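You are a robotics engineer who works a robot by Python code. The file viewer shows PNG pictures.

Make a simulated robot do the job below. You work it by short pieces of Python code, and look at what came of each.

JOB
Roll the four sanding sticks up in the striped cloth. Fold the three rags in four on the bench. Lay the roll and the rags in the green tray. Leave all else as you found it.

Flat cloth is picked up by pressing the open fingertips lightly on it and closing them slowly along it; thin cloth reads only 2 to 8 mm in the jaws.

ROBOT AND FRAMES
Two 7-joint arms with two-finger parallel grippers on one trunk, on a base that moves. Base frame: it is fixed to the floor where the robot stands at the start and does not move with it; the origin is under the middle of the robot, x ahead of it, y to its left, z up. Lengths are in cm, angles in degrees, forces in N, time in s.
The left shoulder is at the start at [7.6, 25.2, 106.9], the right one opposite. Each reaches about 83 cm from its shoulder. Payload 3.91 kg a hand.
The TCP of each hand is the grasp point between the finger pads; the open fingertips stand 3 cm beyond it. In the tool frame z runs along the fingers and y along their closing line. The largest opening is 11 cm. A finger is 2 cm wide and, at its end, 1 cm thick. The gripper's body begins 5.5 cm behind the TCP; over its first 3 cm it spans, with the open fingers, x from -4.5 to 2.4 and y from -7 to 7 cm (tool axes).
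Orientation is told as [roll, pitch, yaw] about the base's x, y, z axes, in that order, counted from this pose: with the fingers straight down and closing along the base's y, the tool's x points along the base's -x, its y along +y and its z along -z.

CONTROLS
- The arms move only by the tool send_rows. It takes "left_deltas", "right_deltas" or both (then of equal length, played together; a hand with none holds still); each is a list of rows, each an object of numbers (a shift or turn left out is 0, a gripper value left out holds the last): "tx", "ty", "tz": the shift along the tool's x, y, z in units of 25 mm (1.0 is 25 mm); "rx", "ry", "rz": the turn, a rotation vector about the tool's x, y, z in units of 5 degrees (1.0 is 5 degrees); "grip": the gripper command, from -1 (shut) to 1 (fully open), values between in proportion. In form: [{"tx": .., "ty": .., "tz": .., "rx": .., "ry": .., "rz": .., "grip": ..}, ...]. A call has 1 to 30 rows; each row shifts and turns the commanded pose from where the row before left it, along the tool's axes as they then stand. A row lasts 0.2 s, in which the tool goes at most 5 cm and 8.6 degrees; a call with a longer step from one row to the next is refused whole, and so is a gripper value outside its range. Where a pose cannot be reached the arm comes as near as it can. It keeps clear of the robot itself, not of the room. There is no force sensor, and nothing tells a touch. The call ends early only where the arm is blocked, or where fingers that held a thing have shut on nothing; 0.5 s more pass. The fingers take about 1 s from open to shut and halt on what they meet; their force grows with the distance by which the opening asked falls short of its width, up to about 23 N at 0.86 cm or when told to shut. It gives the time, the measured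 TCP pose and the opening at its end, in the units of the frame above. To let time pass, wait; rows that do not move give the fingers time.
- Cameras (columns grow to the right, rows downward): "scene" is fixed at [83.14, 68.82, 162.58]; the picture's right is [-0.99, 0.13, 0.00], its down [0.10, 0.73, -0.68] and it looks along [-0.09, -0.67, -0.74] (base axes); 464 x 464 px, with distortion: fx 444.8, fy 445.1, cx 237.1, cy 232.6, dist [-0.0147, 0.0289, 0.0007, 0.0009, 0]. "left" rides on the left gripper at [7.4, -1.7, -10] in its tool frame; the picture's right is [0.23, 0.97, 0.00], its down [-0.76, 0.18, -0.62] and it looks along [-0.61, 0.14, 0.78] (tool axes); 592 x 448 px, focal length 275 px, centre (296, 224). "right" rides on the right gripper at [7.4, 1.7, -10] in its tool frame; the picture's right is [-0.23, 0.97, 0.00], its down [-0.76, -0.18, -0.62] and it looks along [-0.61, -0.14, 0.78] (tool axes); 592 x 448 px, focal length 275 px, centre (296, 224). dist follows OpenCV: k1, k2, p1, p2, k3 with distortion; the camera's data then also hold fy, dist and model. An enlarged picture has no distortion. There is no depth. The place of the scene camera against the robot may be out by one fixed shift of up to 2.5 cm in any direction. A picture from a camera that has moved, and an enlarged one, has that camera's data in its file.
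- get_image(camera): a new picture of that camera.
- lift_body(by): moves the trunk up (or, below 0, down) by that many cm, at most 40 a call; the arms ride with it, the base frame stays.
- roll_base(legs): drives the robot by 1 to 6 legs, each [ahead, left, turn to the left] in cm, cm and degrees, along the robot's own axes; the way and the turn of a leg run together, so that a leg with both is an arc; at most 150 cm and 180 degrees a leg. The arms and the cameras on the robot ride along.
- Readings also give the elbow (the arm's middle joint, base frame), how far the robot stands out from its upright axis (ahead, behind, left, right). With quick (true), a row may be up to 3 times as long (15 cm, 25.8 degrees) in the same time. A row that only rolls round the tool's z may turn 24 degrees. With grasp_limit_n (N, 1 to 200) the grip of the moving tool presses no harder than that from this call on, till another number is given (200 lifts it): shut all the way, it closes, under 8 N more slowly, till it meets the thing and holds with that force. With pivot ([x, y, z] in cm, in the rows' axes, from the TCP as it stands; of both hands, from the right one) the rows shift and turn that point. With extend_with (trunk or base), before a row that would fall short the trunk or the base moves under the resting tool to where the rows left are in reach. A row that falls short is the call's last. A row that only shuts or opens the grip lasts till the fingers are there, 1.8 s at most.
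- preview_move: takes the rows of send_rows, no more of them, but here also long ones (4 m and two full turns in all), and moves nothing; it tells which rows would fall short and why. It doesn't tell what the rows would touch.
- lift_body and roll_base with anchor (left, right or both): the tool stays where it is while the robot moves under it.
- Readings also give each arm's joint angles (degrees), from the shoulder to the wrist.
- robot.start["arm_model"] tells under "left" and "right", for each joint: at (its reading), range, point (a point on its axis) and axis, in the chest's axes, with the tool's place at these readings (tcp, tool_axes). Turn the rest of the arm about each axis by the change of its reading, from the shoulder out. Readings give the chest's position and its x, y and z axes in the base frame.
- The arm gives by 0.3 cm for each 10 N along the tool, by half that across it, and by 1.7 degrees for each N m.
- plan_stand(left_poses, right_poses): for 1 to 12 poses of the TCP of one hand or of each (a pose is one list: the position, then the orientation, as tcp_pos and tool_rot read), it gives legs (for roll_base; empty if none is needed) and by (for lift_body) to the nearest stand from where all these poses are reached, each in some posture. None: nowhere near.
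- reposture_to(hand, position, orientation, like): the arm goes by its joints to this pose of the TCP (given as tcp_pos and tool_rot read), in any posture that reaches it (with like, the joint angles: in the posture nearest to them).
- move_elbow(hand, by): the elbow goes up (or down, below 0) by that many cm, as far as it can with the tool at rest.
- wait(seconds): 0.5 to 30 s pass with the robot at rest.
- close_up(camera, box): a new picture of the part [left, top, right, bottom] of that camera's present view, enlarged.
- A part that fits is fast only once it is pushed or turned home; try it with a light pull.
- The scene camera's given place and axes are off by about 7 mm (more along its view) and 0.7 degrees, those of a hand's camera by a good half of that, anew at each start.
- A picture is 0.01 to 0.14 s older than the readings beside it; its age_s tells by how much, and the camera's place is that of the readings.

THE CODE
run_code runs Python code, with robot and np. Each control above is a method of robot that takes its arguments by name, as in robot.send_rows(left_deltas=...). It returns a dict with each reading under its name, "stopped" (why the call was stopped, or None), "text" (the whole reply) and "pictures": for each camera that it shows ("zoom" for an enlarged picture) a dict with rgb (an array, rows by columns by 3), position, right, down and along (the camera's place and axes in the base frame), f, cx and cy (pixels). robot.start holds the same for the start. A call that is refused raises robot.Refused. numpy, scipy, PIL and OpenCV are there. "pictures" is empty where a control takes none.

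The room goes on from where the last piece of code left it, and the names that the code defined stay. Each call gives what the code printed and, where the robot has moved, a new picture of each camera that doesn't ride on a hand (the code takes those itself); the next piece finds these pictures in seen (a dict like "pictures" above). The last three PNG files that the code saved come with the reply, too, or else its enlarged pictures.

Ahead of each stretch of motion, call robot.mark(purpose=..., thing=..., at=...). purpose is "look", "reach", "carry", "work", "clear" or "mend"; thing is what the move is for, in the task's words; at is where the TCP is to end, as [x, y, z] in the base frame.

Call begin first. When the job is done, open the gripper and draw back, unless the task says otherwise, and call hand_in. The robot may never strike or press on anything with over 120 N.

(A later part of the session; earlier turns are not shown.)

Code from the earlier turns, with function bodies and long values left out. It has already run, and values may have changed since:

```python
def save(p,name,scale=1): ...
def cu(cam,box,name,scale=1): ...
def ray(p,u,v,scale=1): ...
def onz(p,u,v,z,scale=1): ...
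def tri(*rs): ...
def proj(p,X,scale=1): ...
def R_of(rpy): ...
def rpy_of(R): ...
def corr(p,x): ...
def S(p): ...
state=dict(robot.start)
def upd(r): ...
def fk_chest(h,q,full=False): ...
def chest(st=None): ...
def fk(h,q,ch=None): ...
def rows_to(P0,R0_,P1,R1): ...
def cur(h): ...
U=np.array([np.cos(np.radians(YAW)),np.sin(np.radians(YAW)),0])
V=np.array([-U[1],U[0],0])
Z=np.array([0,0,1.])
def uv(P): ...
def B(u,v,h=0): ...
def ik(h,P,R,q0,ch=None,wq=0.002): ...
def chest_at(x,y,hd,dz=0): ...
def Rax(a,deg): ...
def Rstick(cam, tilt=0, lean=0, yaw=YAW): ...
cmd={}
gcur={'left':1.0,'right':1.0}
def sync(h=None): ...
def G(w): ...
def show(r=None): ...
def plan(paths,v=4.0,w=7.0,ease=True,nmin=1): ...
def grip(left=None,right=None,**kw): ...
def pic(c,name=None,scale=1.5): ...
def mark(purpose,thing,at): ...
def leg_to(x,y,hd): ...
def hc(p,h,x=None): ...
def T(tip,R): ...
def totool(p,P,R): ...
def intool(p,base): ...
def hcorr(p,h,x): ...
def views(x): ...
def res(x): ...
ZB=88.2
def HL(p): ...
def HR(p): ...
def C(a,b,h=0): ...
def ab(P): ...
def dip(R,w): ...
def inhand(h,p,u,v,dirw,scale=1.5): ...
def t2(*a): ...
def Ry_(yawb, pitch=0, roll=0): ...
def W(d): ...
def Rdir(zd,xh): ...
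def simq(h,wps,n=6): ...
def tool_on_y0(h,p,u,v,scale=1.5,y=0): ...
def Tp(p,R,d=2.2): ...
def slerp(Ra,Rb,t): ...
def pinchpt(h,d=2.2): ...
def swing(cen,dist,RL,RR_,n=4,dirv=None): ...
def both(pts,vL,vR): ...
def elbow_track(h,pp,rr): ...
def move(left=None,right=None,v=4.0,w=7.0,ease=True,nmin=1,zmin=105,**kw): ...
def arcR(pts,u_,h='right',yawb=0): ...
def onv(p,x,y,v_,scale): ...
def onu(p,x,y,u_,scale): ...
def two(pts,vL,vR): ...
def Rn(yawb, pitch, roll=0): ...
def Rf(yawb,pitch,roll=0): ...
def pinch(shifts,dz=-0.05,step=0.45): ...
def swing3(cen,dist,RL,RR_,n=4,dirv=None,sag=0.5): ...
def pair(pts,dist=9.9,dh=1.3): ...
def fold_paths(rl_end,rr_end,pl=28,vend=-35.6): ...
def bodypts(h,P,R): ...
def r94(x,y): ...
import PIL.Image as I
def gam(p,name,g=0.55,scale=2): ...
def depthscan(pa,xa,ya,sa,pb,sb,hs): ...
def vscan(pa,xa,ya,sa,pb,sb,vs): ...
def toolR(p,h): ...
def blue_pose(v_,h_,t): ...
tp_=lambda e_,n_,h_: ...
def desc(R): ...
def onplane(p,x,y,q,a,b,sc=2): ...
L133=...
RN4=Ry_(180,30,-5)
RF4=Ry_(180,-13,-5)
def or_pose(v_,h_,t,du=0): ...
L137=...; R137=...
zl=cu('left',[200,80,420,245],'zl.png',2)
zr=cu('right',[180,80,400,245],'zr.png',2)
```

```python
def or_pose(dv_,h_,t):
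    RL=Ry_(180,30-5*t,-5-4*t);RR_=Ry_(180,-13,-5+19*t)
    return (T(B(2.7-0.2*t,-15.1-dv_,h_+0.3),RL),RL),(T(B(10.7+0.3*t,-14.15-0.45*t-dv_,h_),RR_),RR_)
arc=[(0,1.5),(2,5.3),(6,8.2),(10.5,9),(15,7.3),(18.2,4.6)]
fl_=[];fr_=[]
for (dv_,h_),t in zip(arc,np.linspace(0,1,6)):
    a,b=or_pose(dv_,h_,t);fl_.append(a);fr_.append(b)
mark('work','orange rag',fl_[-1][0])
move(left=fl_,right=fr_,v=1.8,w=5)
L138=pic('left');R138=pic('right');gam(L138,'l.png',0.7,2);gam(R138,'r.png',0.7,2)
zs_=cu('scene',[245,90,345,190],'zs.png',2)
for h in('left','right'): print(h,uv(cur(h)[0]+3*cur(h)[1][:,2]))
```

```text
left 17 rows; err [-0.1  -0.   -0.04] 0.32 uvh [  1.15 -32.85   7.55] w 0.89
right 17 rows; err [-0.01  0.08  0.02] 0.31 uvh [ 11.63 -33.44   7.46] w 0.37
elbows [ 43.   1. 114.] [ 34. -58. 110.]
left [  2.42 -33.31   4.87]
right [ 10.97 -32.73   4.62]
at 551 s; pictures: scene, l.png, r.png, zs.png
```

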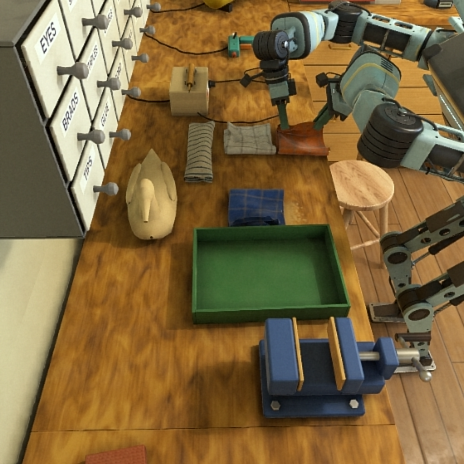

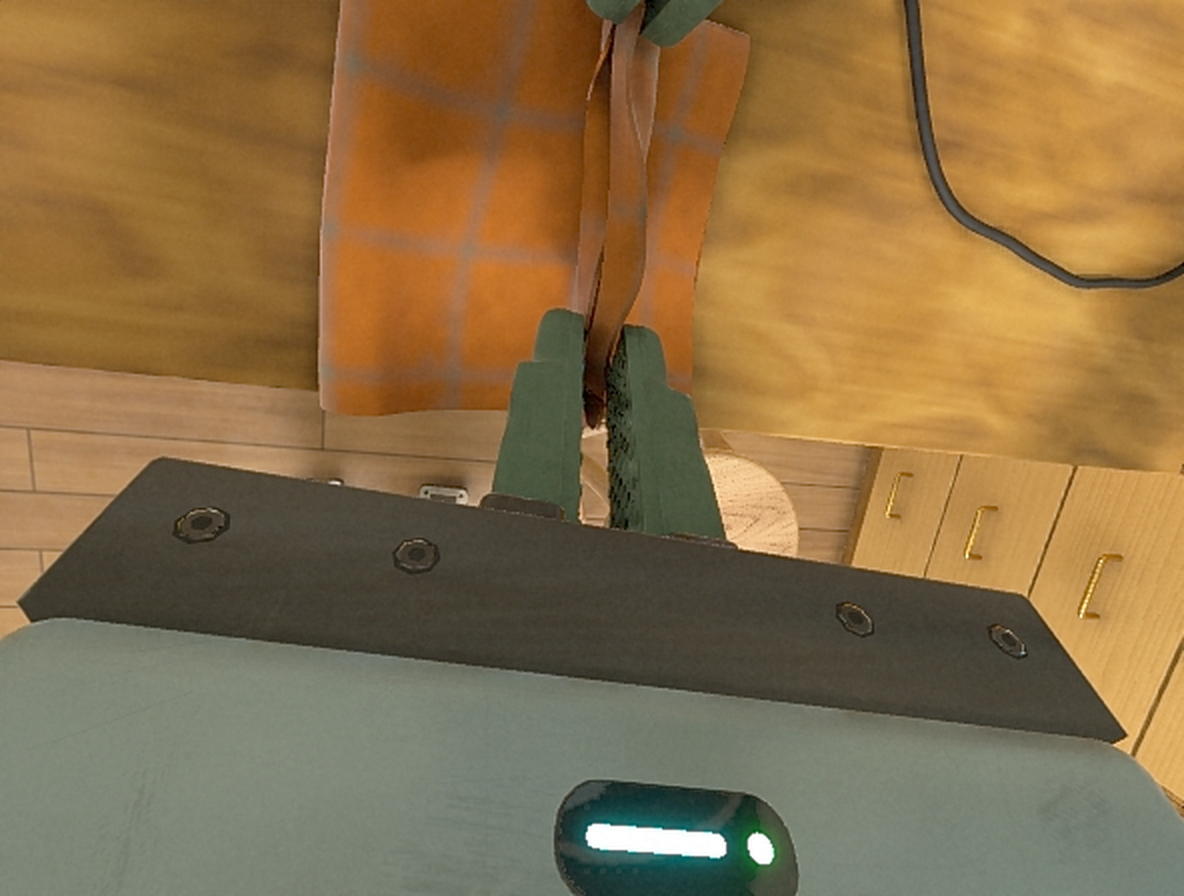

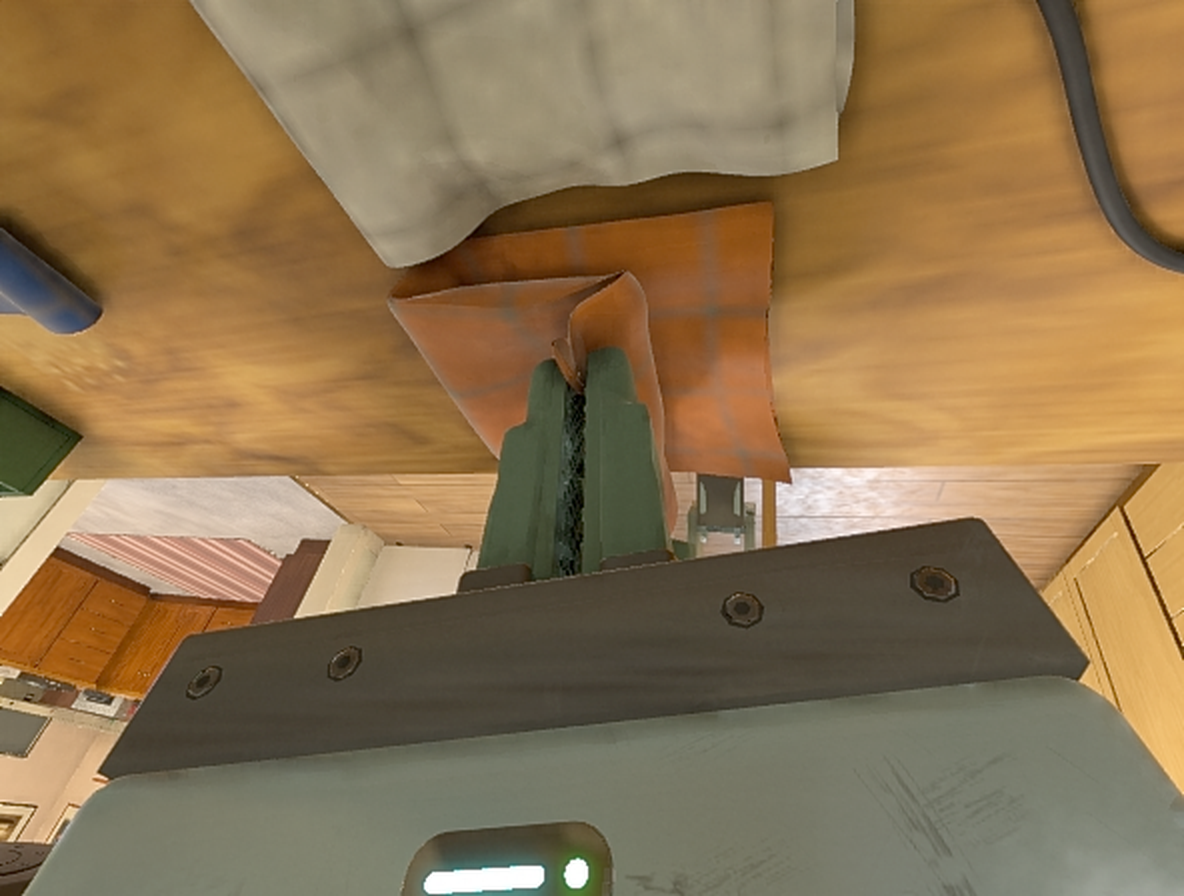

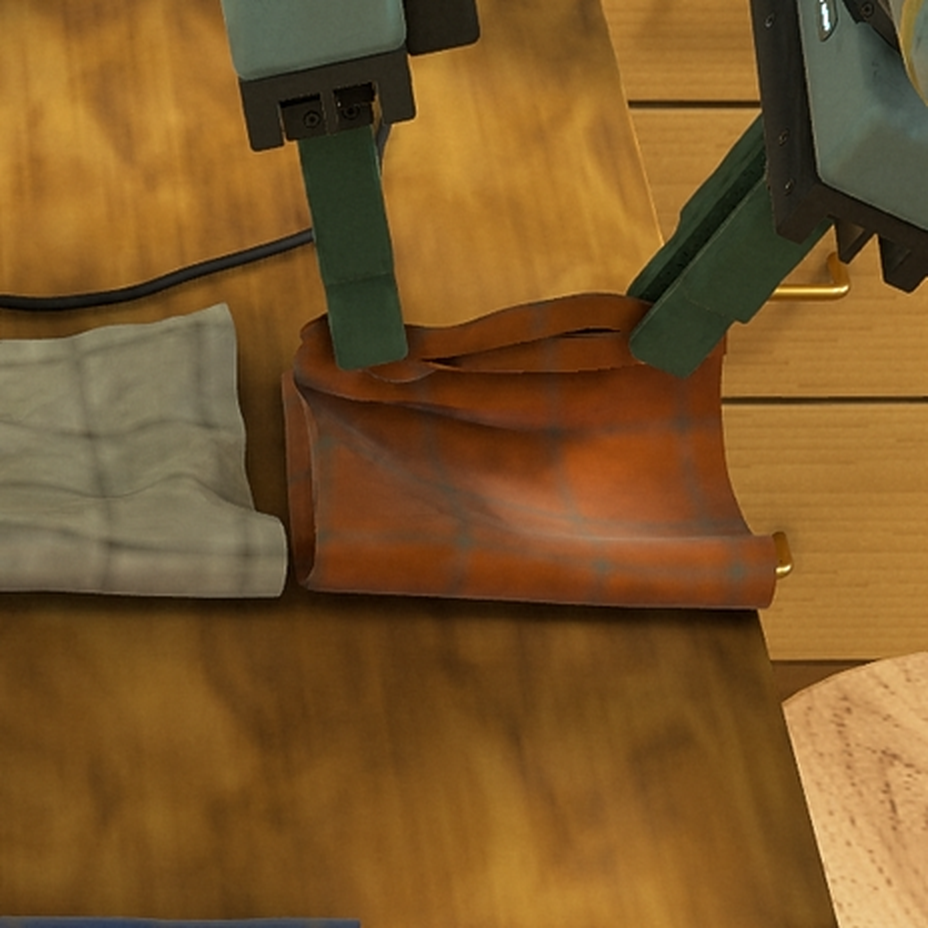

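```python
print('L',[uv(onz(HL(L138),*xy,ZB+0.3,2)).round(2).tolist() for xy in [(693,385),(700,240),(722,150),(750,36)]],'fold',[uv(onz(HL(L138),*xy,ZB+1.2,2)).round(2).tolist() for xy in [(320,405),(322,230),(340,5)]])
print('R',[uv(onz(HR(R138),*xy,ZB+0.3,2)).round(2).tolist() for xy in [(772,202),(769,330),(790,482),(470,238)]])
print('S',[uv(onz(S(zs_),*xy,ZB+0.8,2)).round(2).tolist() for xy in [(300,588),(768,606)]])
```

```text
L [[1.23, -38.29, 0.3], [6.21, -37.57, 0.3], [9.11, -37.79, 0.3], [12.53, -38.06, 0.3]] fold [[-0.56, -25.87, 1.2], [4.46, -25.82, 1.2], [10.05, -26.13, 1.2]]
R [[12.97, -37.83, 0.3], [8.54, -37.6, 0.3], [-0.45, -38.2, 0.3], [13.39, -28.89, 0.3]]
S [[13.42, -26.18, 0.8], [-0.19, -25.16, 0.8]]
at 551 s; pictures: none, as the robot has not moved
```

```python
RL5_=cmd['left'][1];RR5_=cmd['right'][1]
move(left=[(T(B(2.7,-34.5,3.0),RL5_),RL5_),(T(B(2.8,-35.0,1.9),RL5_),RL5_)],right=[(T(B(11.2,-34.1,2.8),RR5_),RR5_),(T(B(11.3,-34.7,1.6),RR5_),RR5_)],v=1.2)
mark('clear','orange rag',T(B(2.8,-38,7),RL5_))
move(left=[(T(B(2.8,-36.4,1.9),RL5_),RL5_,3.6)],right=[(T(B(11.3,-36.2,1.6),RR5_),RR5_,3.4)],v=0.6)
zl=cu('left',[200,40,440,220],'zl.png',2);gam(zl,'zl.png',0.7,1.5)
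zr=cu('right',[180,80,420,260],'zr.png',2);gam(zr,'zr.png',0.7,1.5)
zs_=cu('scene',[255,95,335,175],'zs.png',2)
```

```text
left 6 rows; err [-0.1  -0.02 -0.03] 0.22 uvh [  1.45 -34.56   4.56] w 0.89
right 6 rows; err [-0.    0.1   0.12] 0.24 uvh [ 11.94 -35.33   4.56] w 0.41
elbows [ 43.  -0. 112.] [ 33. -59. 109.]
left 5 rows; err [-0.15 -0.01 -0.07] 0.1 uvh [  1.4  -35.96   4.52] w 3.55
right 5 rows; err [-0.    0.06  0.07] 0.24 uvh [ 11.95 -36.87   4.51] w 3.37
elbows [ 43.  -2. 112.] [ 33. -60. 109.]
at 554 s; pictures: scene, zl.png, zr.png, zs.png
```

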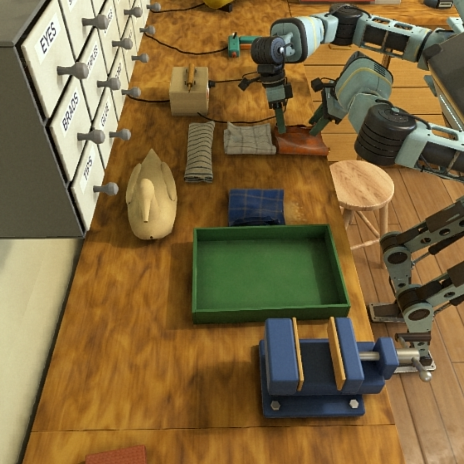

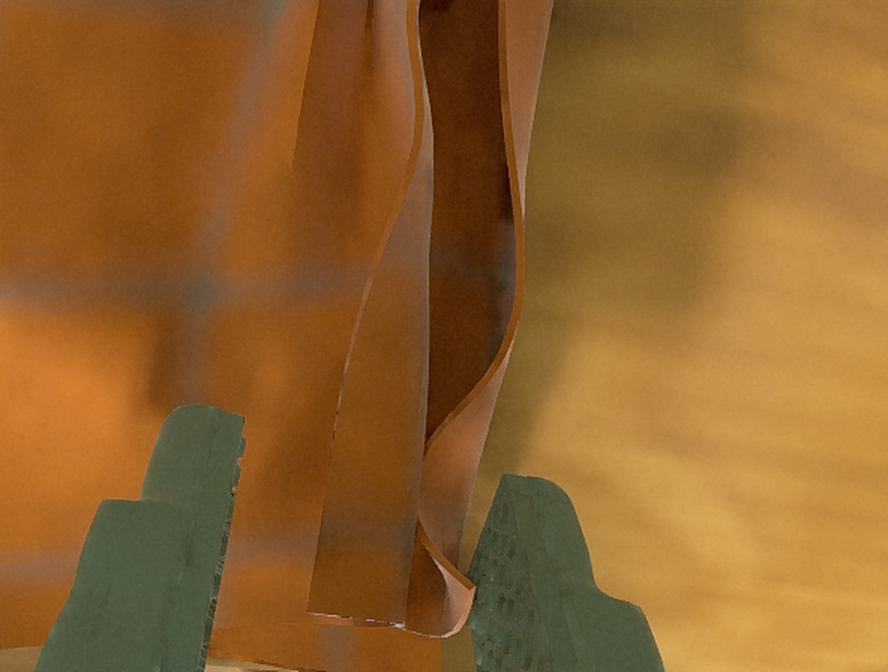

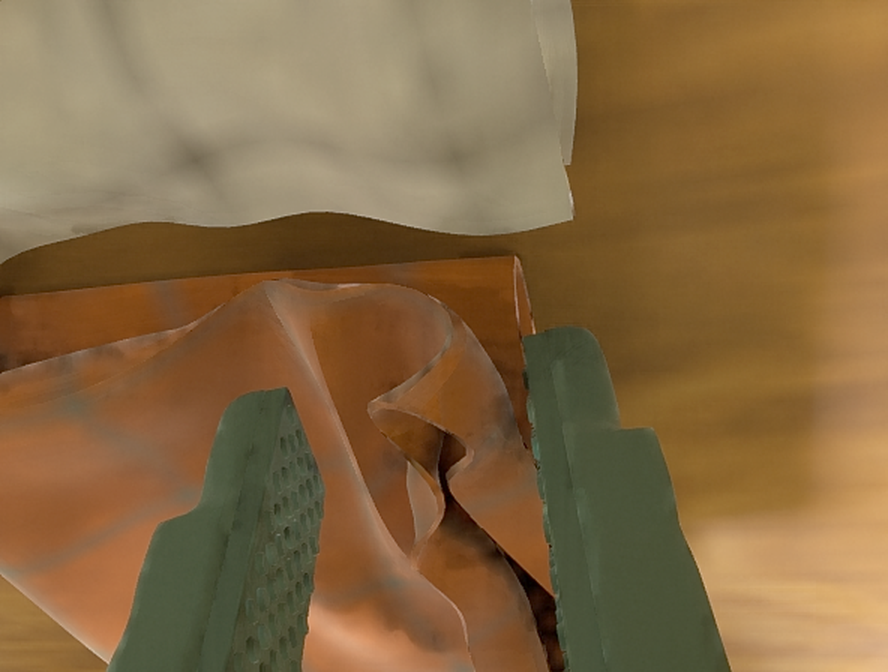

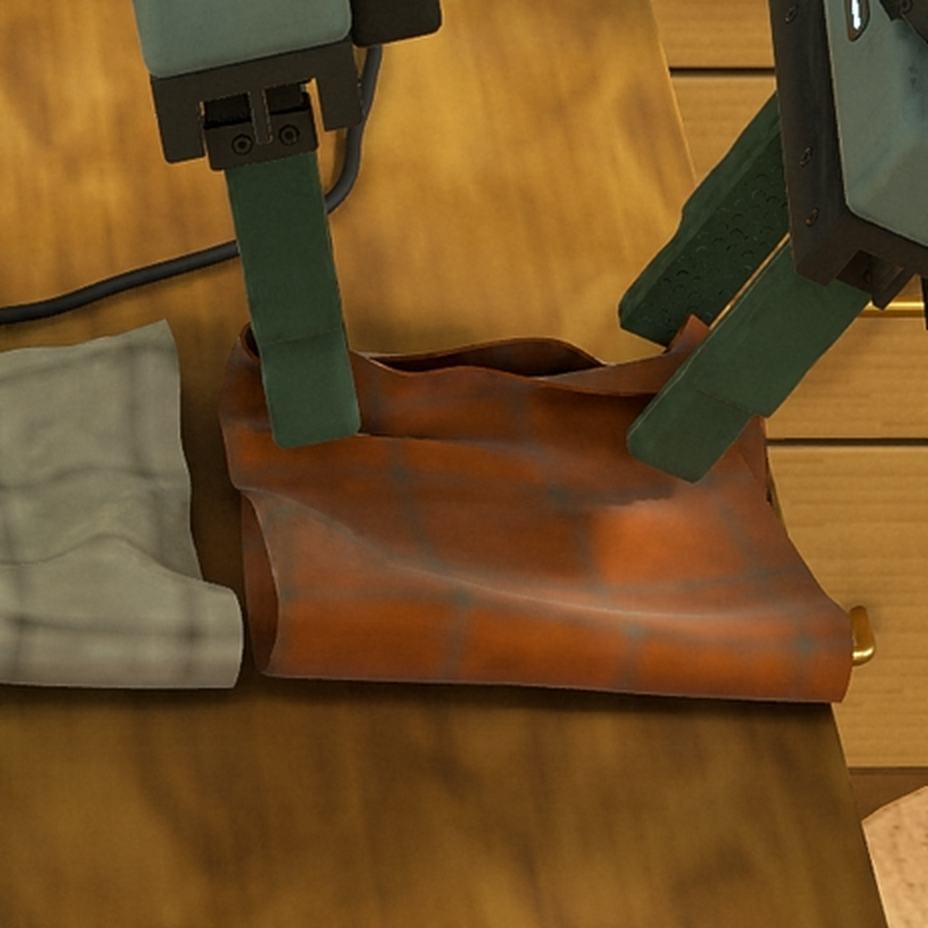

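```python
RR6_=Ry_(180,-13,3)
mark('work','orange rag',T(B(2.8,-40,1.7),RL5_))
move(left=[(T(B(2.8,-38.2,1.7),RL5_),RL5_),(T(B(2.8,-40.3,1.65),RL5_),RL5_)],right=[(T(B(11.3,-38.0,1.45),RR6_),RR6_),(T(B(11.3,-40.0,1.4),RR6_),RR6_)],v=0.8,w=4)
zl=cu('left',[160,40,400,220],'zl.png',2);gam(zl,'zl.png',0.7,1.5)
zr=cu('right',[140,80,380,260],'zr.png',2);gam(zr,'zr.png',0.7,1.5)
zs_=cu('scene',[255,95,335,175],'zs.png',2)
```

```text
PREVIEW 8 rows: left hand would fall short: row 6, 7 (row 6: the arm would meet the robot's body; short by 0.5 cm and 0.0 degrees; the last pose is in reach with the trunk moved by 10.0 cm; with extend_with the robot looks for a place from which the rows are in reach)
Traceback (most recent call last):
  File "code258", line 3, in <module>
    move(left=[(T(B(2.8,-38.2,1.7),RL5_),RL5_),(T(B(2.8,-40.3,1.65),RL5_),RL5_)],right=[(T(B(11.3,-38.0,1.45),RR6_),RR6_),(T(B(11.3,-40.0,1.4),RR6_),RR6_)],v=0.8,w=4)
    ~~~~^^^^^^^^^^^^^^^^^^^^^^^^^^^^^^^^^^^^^^^^^^^^^^^^^^^^^^^^^^^^^^^^^^^^^^^^^^^^^^^^^^^^^^^^^^^^^^^^^^^^^^^^^^^^^^^^^^^^^^^^^^^^^^^^^^^^^^^^^^^^^^^^^^^^^^^^^^^^^^
  File "code102", line 18, in move
    r=_move(left,right,v,w,ease,nmin,**kw)
  File "code10", line 52, in move
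    raise RuntimeError('not in reach')
RuntimeError: not in reach
at 554 s; pictures: scene
```

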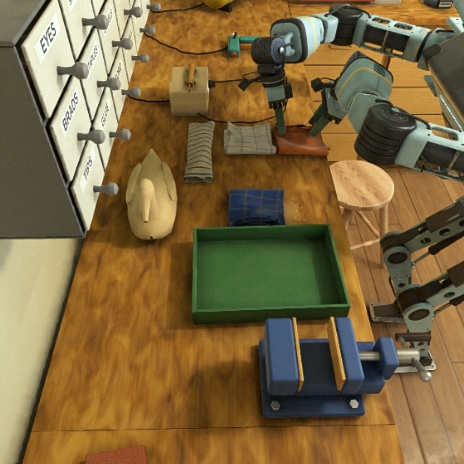

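```python
RL6_=Ry_(180,24,-14);RL7_=Ry_(180,23,-19)
lw=[(T(B(2.8,-38.1,1.9),RL6_),RL6_),(T(B(2.8,-40.1,2.0),RL7_),RL7_)]
rw=[(T(B(11.3,-38.0,1.45),RR6_),RR6_),(T(B(11.3,-40.0,1.4),RR6_),RR6_)]
if move(left=lw,right=rw,dry=True,v=0.8,w=4):
    mark('work','orange rag',lw[-1][0])
    move(left=lw,right=rw,v=0.8,w=4)
    zl=cu('left',[160,40,400,220],'zl.png',2);gam(zl,'zl.png',0.7,1.5)
    zr=cu('right',[140,80,380,260],'zr.png',2);gam(zr,'zr.png',0.7,1.5)
    zs_=cu('scene',[255,95,335,175],'zs.png',2)
```

```text
left elbow min z 110.0 end [ 43.  -2. 110.] q [ 127.  -10.  -91.   89. -111.   73.   99.]
right elbow min z 109.2 end [ 33. -60. 110.] q [127.  37. -93.  83. -74.  98.  48.]
PREVIEW 8 rows: every row is in reach
left 8 rows; err [-0.12 -0.02 -0.04] 0.22 uvh [  1.57 -39.16   4.57] w 3.55
right 8 rows; err [0.04 0.05 0.1 ] 0.28 uvh [ 12.01 -40.11   4.42] w 3.37
elbows [ 43.  -2. 110.] [ 33. -60. 110.]
at 556 s; pictures: scene, zl.png, zr.png, zs.png
```

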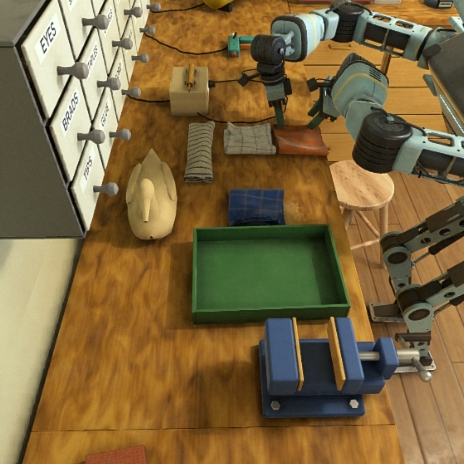

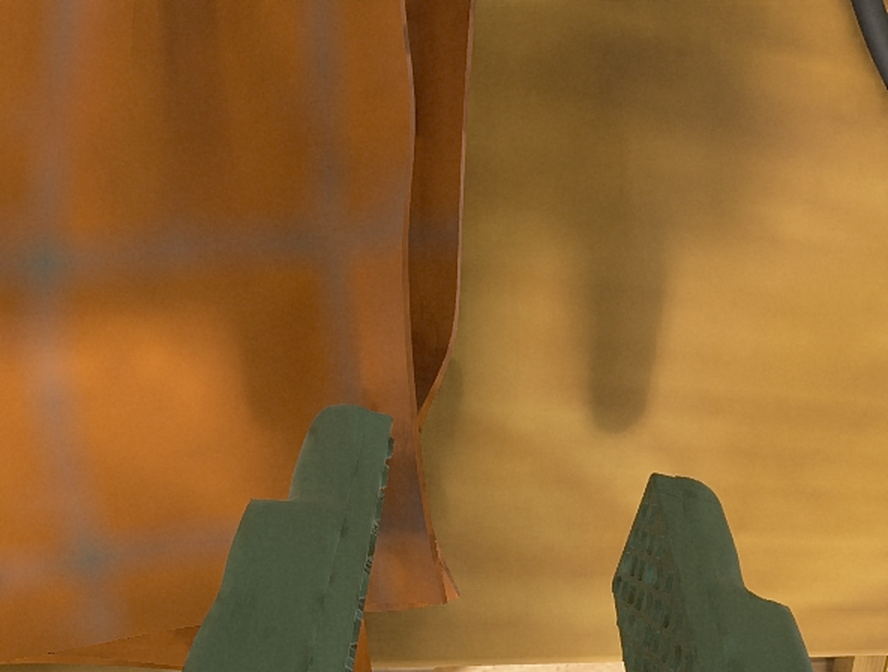

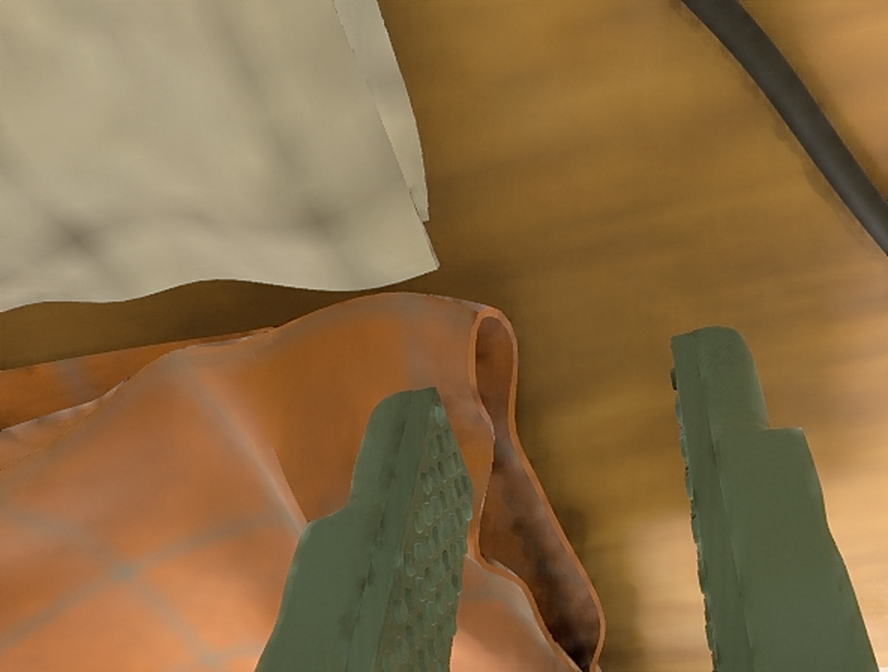

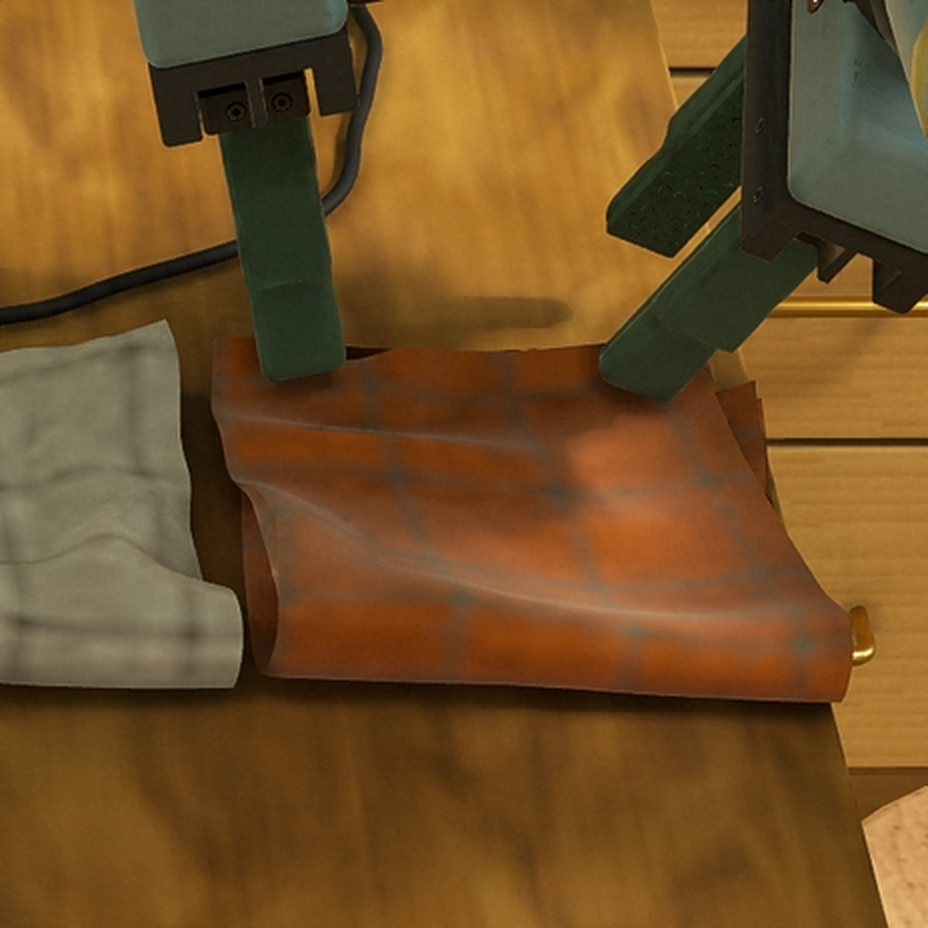

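```python
za=cu('scene',[165,115,240,190],'za.png',2);gam(za,'za.png',0.7,2)
a=L133['rgb'][0:160,340:592];im=I.fromarray((255*(a/255.)**0.7).astype('uint8')).resize((1008,640),I.LANCZOS);im.save('zb.png')
zc=cu('scene',[180,215,360,335],'zc.png',2)
```

```text
at 556 s; pictures: za.png, zb.png, zc.png
```

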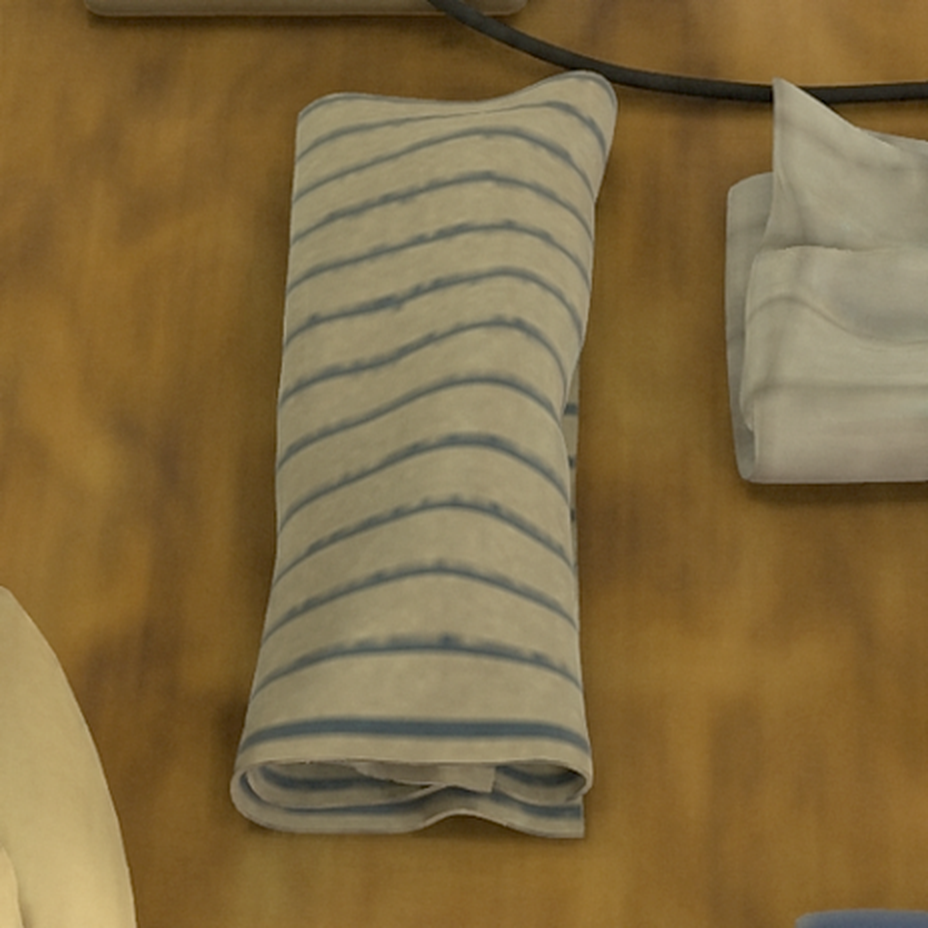

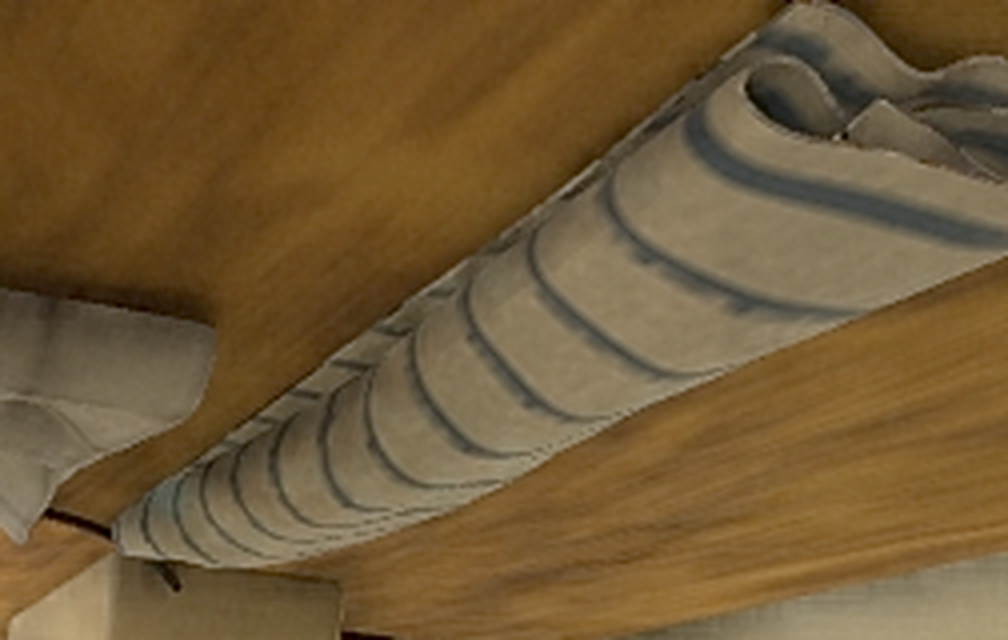

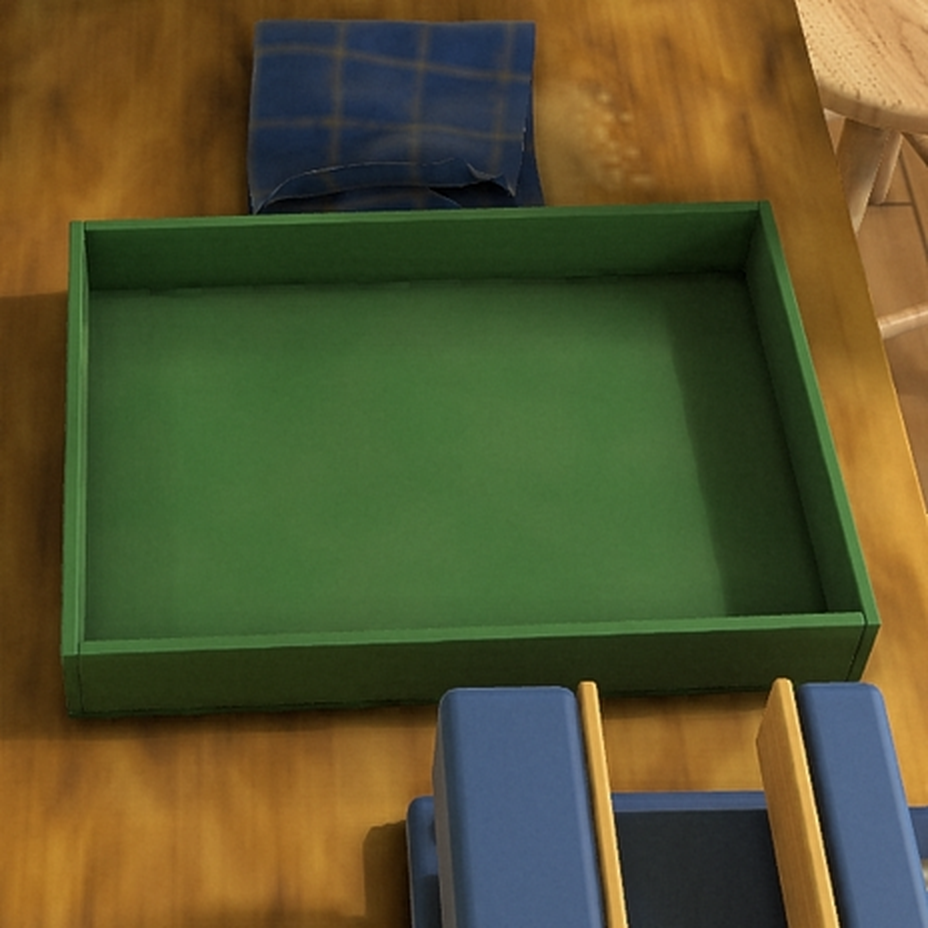

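```python
rim={k:uv(onz(S(zc),*xy,ZB+4.3,2)).round(2) for k,xy in dict(fr=(87,230),nr=(758,209),nl=(860,613),fl=(85,640)).items()};print(rim)
print('outer',[uv(onz(S(zc),*xy,ZB+4.3,2)).round(2).tolist() for xy in [(70,222),(770,201),(879,626),(61,656)]])
print('bottom',[uv(onz(S(zc),*xy,ZB,2)).round(2).tolist() for xy in [(69,715),(864,679)]])
for hh in (0.3,0.6,0.9): print('floor',hh,[uv(onz(S(zc),*xy,ZB+hh,2)).round(2).tolist() for xy in [(90,291),(745,271)]])
print('roll',[uv(onz(S(za),*xy,ZB+hh,2)).round(2).tolist() for xy,hh in [((231,790),1),((584,836),0.1),((275,500),1.3),((575,500),0.2),((298,115),1.3),((617,95),1.5)]])
RGr=Rstick(-1,0,-25)
q=np.array(state['left_joint angles'])
sh=np.array([13.0,0,0])
def at(u_,v_,h_): return B(*(np.array([u_,v_,h_])-sh))
Ra_=slerp(cmd['left'][1],RGr,0.5)
RPl=Rax(Z,90)@RGr;print(desc(RPl))
Rmid=Rax(Z,40)@RGr
test=[(T(B(4,-38,8),cmd['left'][1]),cmd['left'][1]),(T(B(13,-31,12),Ra_),Ra_),(T(at(34.5,-27.7,11),RGr),RGr),(T(at(34.5,-27.7,0.6),RGr),RGr),(T(at(33,-26,12),RGr),RGr),(T(at(22,-6,13),Rmid),Rmid),(T(at(19.5,14,9),RPl),RPl),(T(at(19.5,21,1.5),RPl),RPl)]
simq('left',test)
```

```text
{'fr': array([33.95,  4.81,  4.3 ]), 'nr': array([5.39, 4.06, 4.3 ]), 'nl': array([ 4.95, 24.42,  4.3 ]), 'fl': array([33.33, 25.02,  4.3 ])}
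outer [[34.68, 4.34, 4.3], [4.8, 3.6, 4.3], [4.36, 24.99, 4.3], [34.17, 25.68, 4.3]]
bottom [[34.16, 25.54, 0.0], [4.0, 24.59, 0.0]]
floor 0.3 [[34.05, 4.73, 0.3], [5.32, 4.05, 0.3]]
floor 0.6 [[34.02, 4.99, 0.6], [5.41, 4.32, 0.6]]
floor 0.9 [[34.0, 5.25, 0.9], [5.5, 4.58, 0.9]]
roll [[38.19, -15.78, 1.0], [30.96, -15.28, 0.1], [37.71, -24.95, 1.3], [31.28, -26.29, 0.2], [37.88, -39.42, 1.3], [30.42, -39.86, 1.5]]
('z', array([ 0.42, -0.  , -0.91]), 'x', array([ 0.91, -0.  ,  0.42]))
left [ 131.   -7.  -85.   90. -105.   77.   95.] 0.0 elb [-4. -0. 25.] wr [ -4. -31.  27.]
left [129.   4. -78.  77. -90.  75.  26.] 0.0 elb [-3.  6. 24.] wr [  9. -21.  31.]
left [129. -11. -73.  26. -81.  88. -51.] 0.0 elb [-4. -3. 24.] wr [ 21. -18.  31.]
left [119.  -7. -77.  37. -84.  79. -49.] 0.0 elb [-3.  0. 18.] wr [ 22. -18.  21.]
left [128.  -3. -73.  42. -80.  88. -43.] 0.0 elb [-3.  2. 24.] wr [ 20. -17.  32.]
left [127.  43. -72. 110. -86.  85.  19.] 0.0 elb [-10.  27.  22.] wr [ 3.  1. 33.]
left [125.  70. -75. 124. -99.  90.  53.] 0.0 elb [-22.  37.  21.] wr [-3. 14. 29.]
left [ 116.   81.  -80.  122. -105.   76.   43.] 0.0 elb [-28.  39.  19.] wr [-3. 21. 21.]
at 556 s; pictures: none, as the robot has not moved
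```

```python
Rl0=cmd['left'][1];Rr0=cmd['right'][1]
RRpk=Ry_(180,12,5)
Ra_=slerp(Rl0,RGr,0.08);Rb2=slerp(Rl0,RGr,0.55)
lw=[(T(B(2.8,-39.6,6),Ra_),Ra_,3.8),(T(B(9,-30,11),Rb2),Rb2,6),(T(B(21.5,-26,11),RGr),RGr,8.2)]
Rc1=slerp(Rr0,RRpk,0.1);Rc2=slerp(Rr0,RRpk,0.75)
rw=[(T(B(11.3,-41.5,6),Rc1),Rc1,3.4),(T(B(5,-52,13),Rc2),Rc2,3.4),(T(B(1,-55,15),RRpk),RRpk,3.4)]
if move(left=lw,right=rw,dry=True):
    mark('reach','roll',T(B(34.5,-27.7,0.6),RGr))
    move(left=lw,right=rw,v=3.5,w=7.5)
    zo2=cu('scene',[255,95,335,175],'zs.png',2)
    L139=pic('left');gam(L139,'l.png',0.7,2);show()
```

```text
left elbow min z 110.6 end [ 44.   0. 112.] q [129.  -7. -73.  33. -80.  88. -48.]
right elbow min z 111.7 end [ 14. -72. 112.] q [143.  75. -81. 117. -76. 101.  44.]
PREVIEW 15 rows: every row is in reach
left 14 rows; err [-0.12  0.03 -0.07] 0.14 uvh [ 21.37 -24.72  13.65] w 8.07
right 14 rows; err [-0.01  0.08  0.09] 0.14 uvh [  0.36 -55.18  18.01] w 3.37
elbows [ 44.   1. 112.] [ 14. -72. 112.]
left uvh [ 21.37 -24.72  13.65] xyz [65.39, -27.01, 101.85] rot [0.1, 25.1, 83.4] w 8.07 q [128, -6, -75, 34, -79, 87, -48] elb [ 44.   1. 112.]
right uvh [  0.36 -55.18  18.01] xyz [41.01, -54.86, 106.21] rot [-5.1, 11.9, 173.4] w 3.37 q [143, 75, -82, 117, -76, 101, 44] elb [ 14. -72. 112.]
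t 559.4 base [1.81, -13.84, -6.1] chest [7.69, -14.21, 108.46] stopped None
at 559 s; pictures: scene, zs.png, l.png
```

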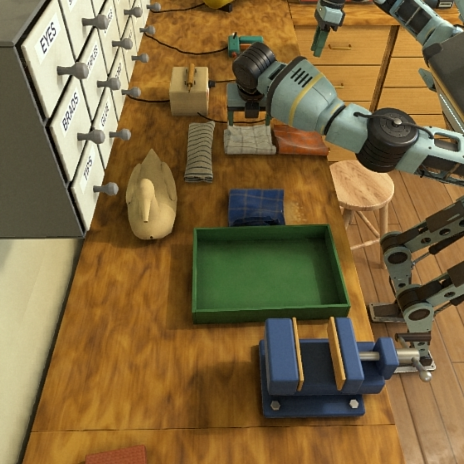

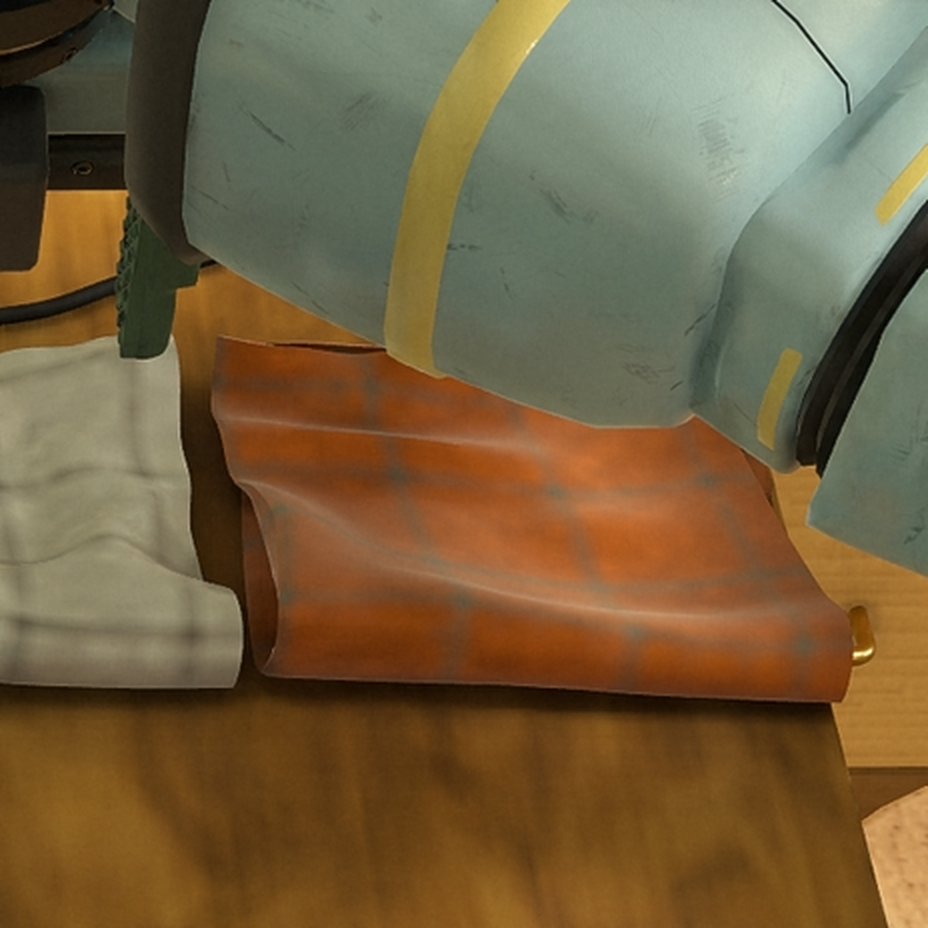

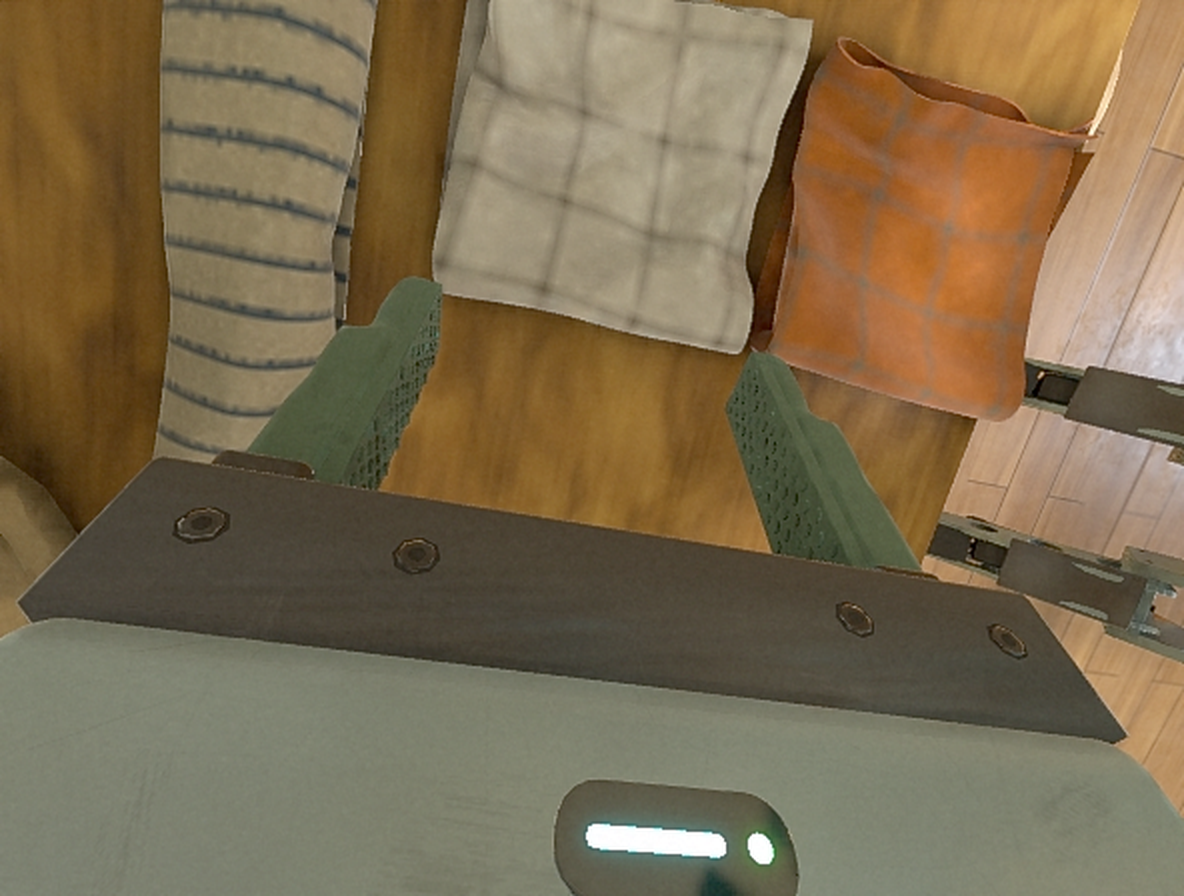

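```python
g0=dict(gcur);c0={h:(cmd[h][0]-cur(h)[0],cur(h)[1].T@cmd[h][1]) for h in cmd}
mark('reach','roll',cur('left')[0]+13*U)
r=upd(robot.roll_base(legs=[[13,0,0]]));print(r['stopped'])
sync();gcur.update(g0);show()
L140=pic('left');gam(L140,'l.png',0.7,2)
zd_=cu('scene',[110,110,240,240],'zs.png',2)
for nm_,xy,hh in [('tail',(300,280),6),('side',(400,400),5),('side2',(455,560),4)]: print(nm_,uv(onz(S(zd_),*xy,ZB+hh,2)).round(1))
print(bodypts('left',T(B(34.5,-27.7,0.7),RGr),RGr)[:12].round(1))
```

```text
None
left uvh [ 35.11 -24.69  13.37] xyz [79.04, -28.56, 101.57] rot [0.3, 25.0, 83.5] w 8.07 q [129, -6, -75, 34, -79, 87, -48] elb [ 57.  -1. 112.]
right uvh [ 14.1  -55.19  17.85] xyz [54.66, -56.44, 106.05] rot [-5.1, 11.7, 173.3] w 3.37 q [143, 75, -82, 117, -76, 101, 44] elb [ 27. -73. 112.]
t 560.5 base [15.35, -15.18, -6.3] chest [21.31, -15.72, 108.46] stopped None
tail [ 46.2 -21.6   6. ]
side [ 42.3 -16.1   5. ]
side2 [40.  -8.9  4. ]
[[ 41.5 -20.    6.5]
 [ 41.5 -18.8   9.2]
 [ 41.5 -17.9  11. ]
 [ 27.5 -20.    6.5]
 [ 27.5 -18.8   9.2]
 [ 27.5 -17.9  11. ]
 [ 41.5 -26.3   9.4]
 [ 41.5 -25.   12.1]
 [ 41.5 -24.2  13.9]
 [ 27.5 -26.3   9.4]
 [ 27.5 -25.   12.1]
 [ 27.5 -24.2  13.9]]
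at 560 s; pictures: scene, l.png, zs.png
```

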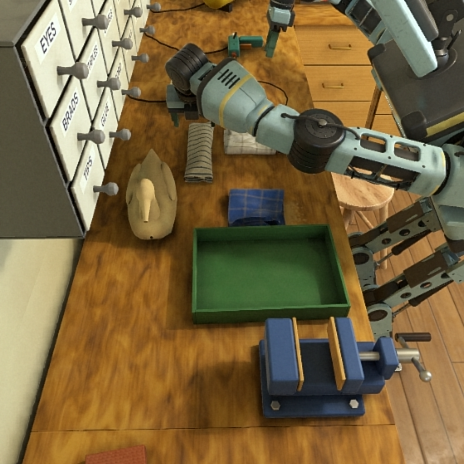

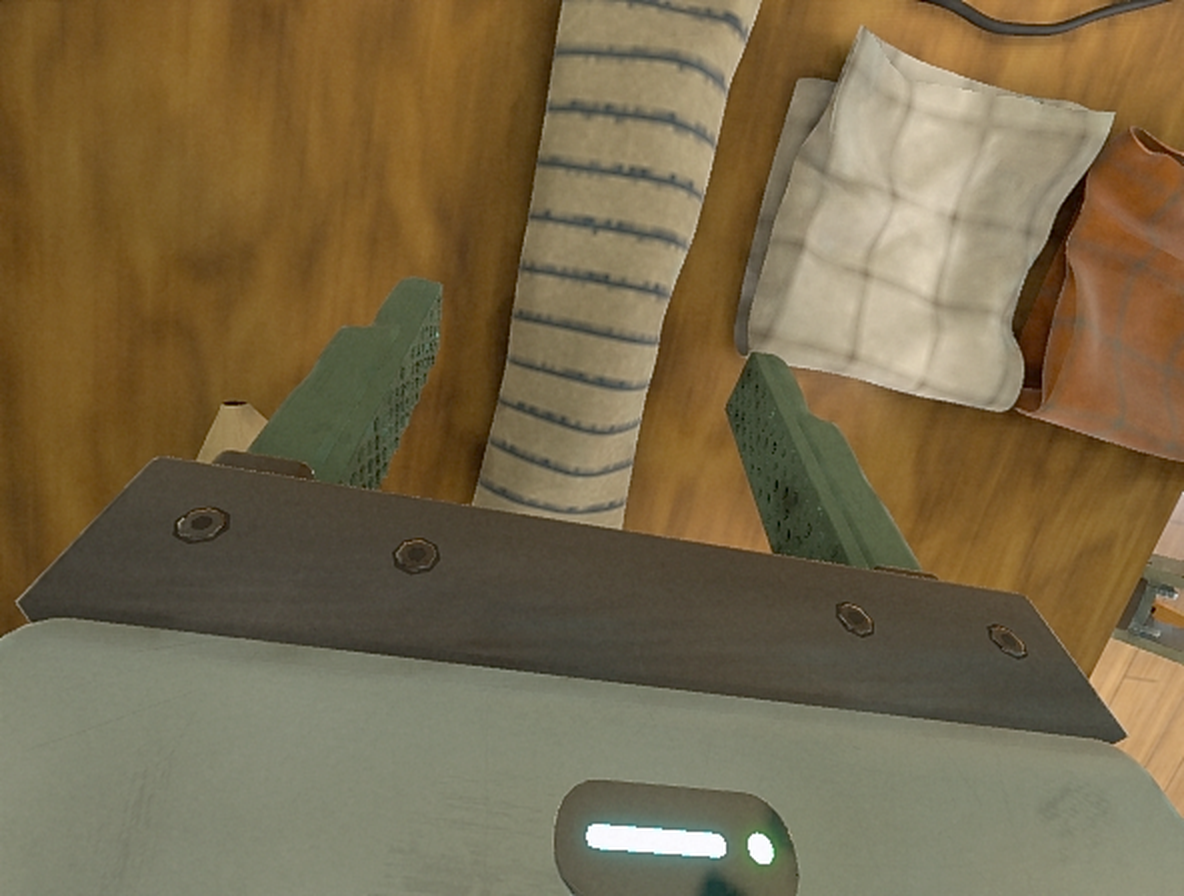

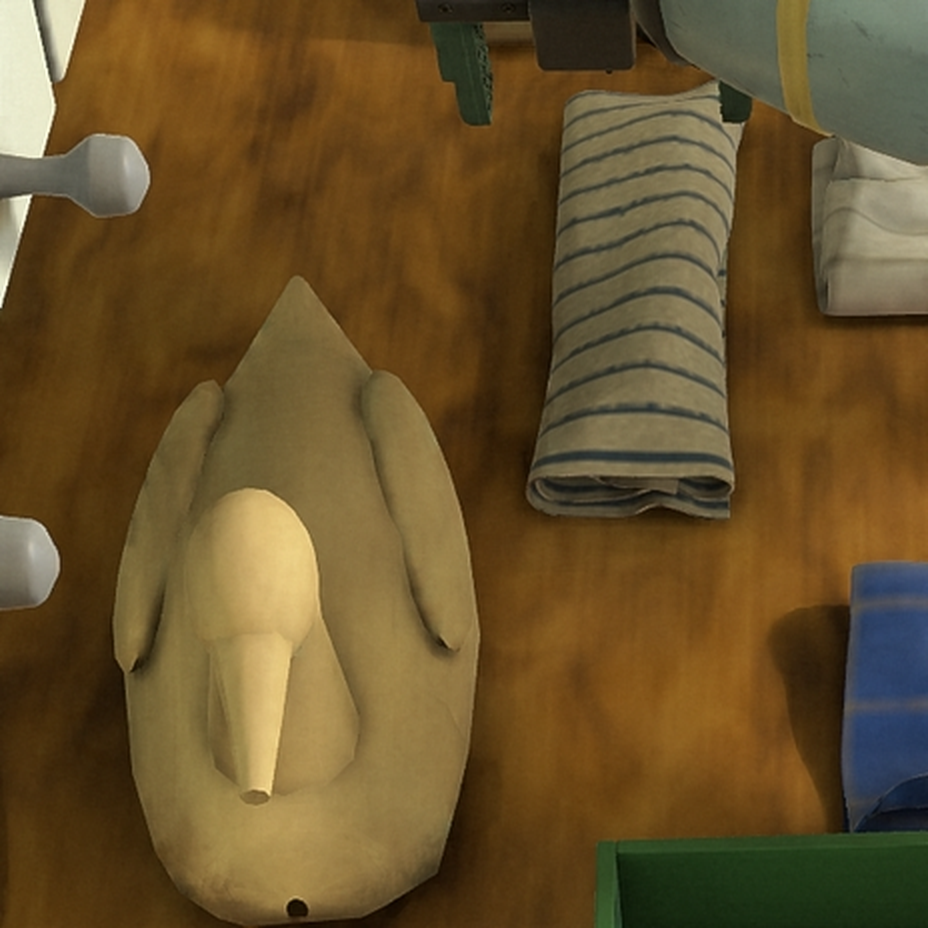

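```python
print('tail',t2(ray(S(zd_),297,277,2),ray(HL(L140),235,402,2)))
for xy in [(473,500),(512,320),(530,216),(556,50),(625,520),(661,320),(688,245),(725,90)]:
    print(xy,uv(onz(HL(L140),*xy,ZB+1.4,2)).round(2))
print('top',[uv(onz(HL(L140),*xy,ZB+3.2,2)).round(2).tolist() for xy in [(590,327),(600,277),(610,222)]])
print([t2(ray(S(zd_),*a,2),ray(HL(L140),*b,2)) for a,b in [((660,290),(590,327)),((660,255),(590,327)),((660,255),(600,277))]])
Pl,Rl_=cur('left');print(uv(Pl+3*Rl_[:,2]))
```

```text
tail (array([ 46.13, -21.62,   6.05]), [0.14, 0.14])
(473, 500) [ 38.   -17.82   1.4 ]
(512, 320) [ 37.65 -25.97   1.4 ]
(530, 216) [ 37.64 -30.13   1.4 ]
(556, 50) [ 37.74 -36.09   1.4 ]
(625, 520) [ 30.95 -18.03   1.4 ]
(661, 320) [ 31.43 -27.26   1.4 ]
(688, 245) [ 31.03 -30.47   1.4 ]
(725, 90) [ 31.01 -36.38   1.4 ]
top [[34.56, -26.37, 3.2], [34.57, -28.3, 3.2], [34.61, -30.32, 3.2]]
[(array([ 34.04, -26.4 ,   1.72]), [0.37, 0.37]), (array([ 34.09, -26.44,   3.28]), [0.49, 0.49]), (array([ 34.07, -28.46,   1.8 ]), [0.35, 0.35])]
[ 35.1  -25.96  10.65]
at 560 s; pictures: none, as the robot has not moved
```

```python
lw=[(T(B(34.5,-27.6,4.5),RGr),RGr,8.1),(T(B(34.45,-28.2,0.7),RGr),RGr,8.1)]
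move(left=lw,v=2.5,zmin=104)
Pl,Rl_=cur('left');print(uv(Pl+3*Rl_[:,2]))
L141=pic('left');gam(L141,'l.png',0.7,2)
```

```text
left 7 rows; err [-0.32  0.07  0.23] 0.14 uvh [ 34.13 -26.9    3.65] w 8.07
elbows [ 57.  -1. 107.] [ 27. -73. 112.]
[ 34.13 -28.17   0.93]
at 562 s; pictures: scene, l.png
```

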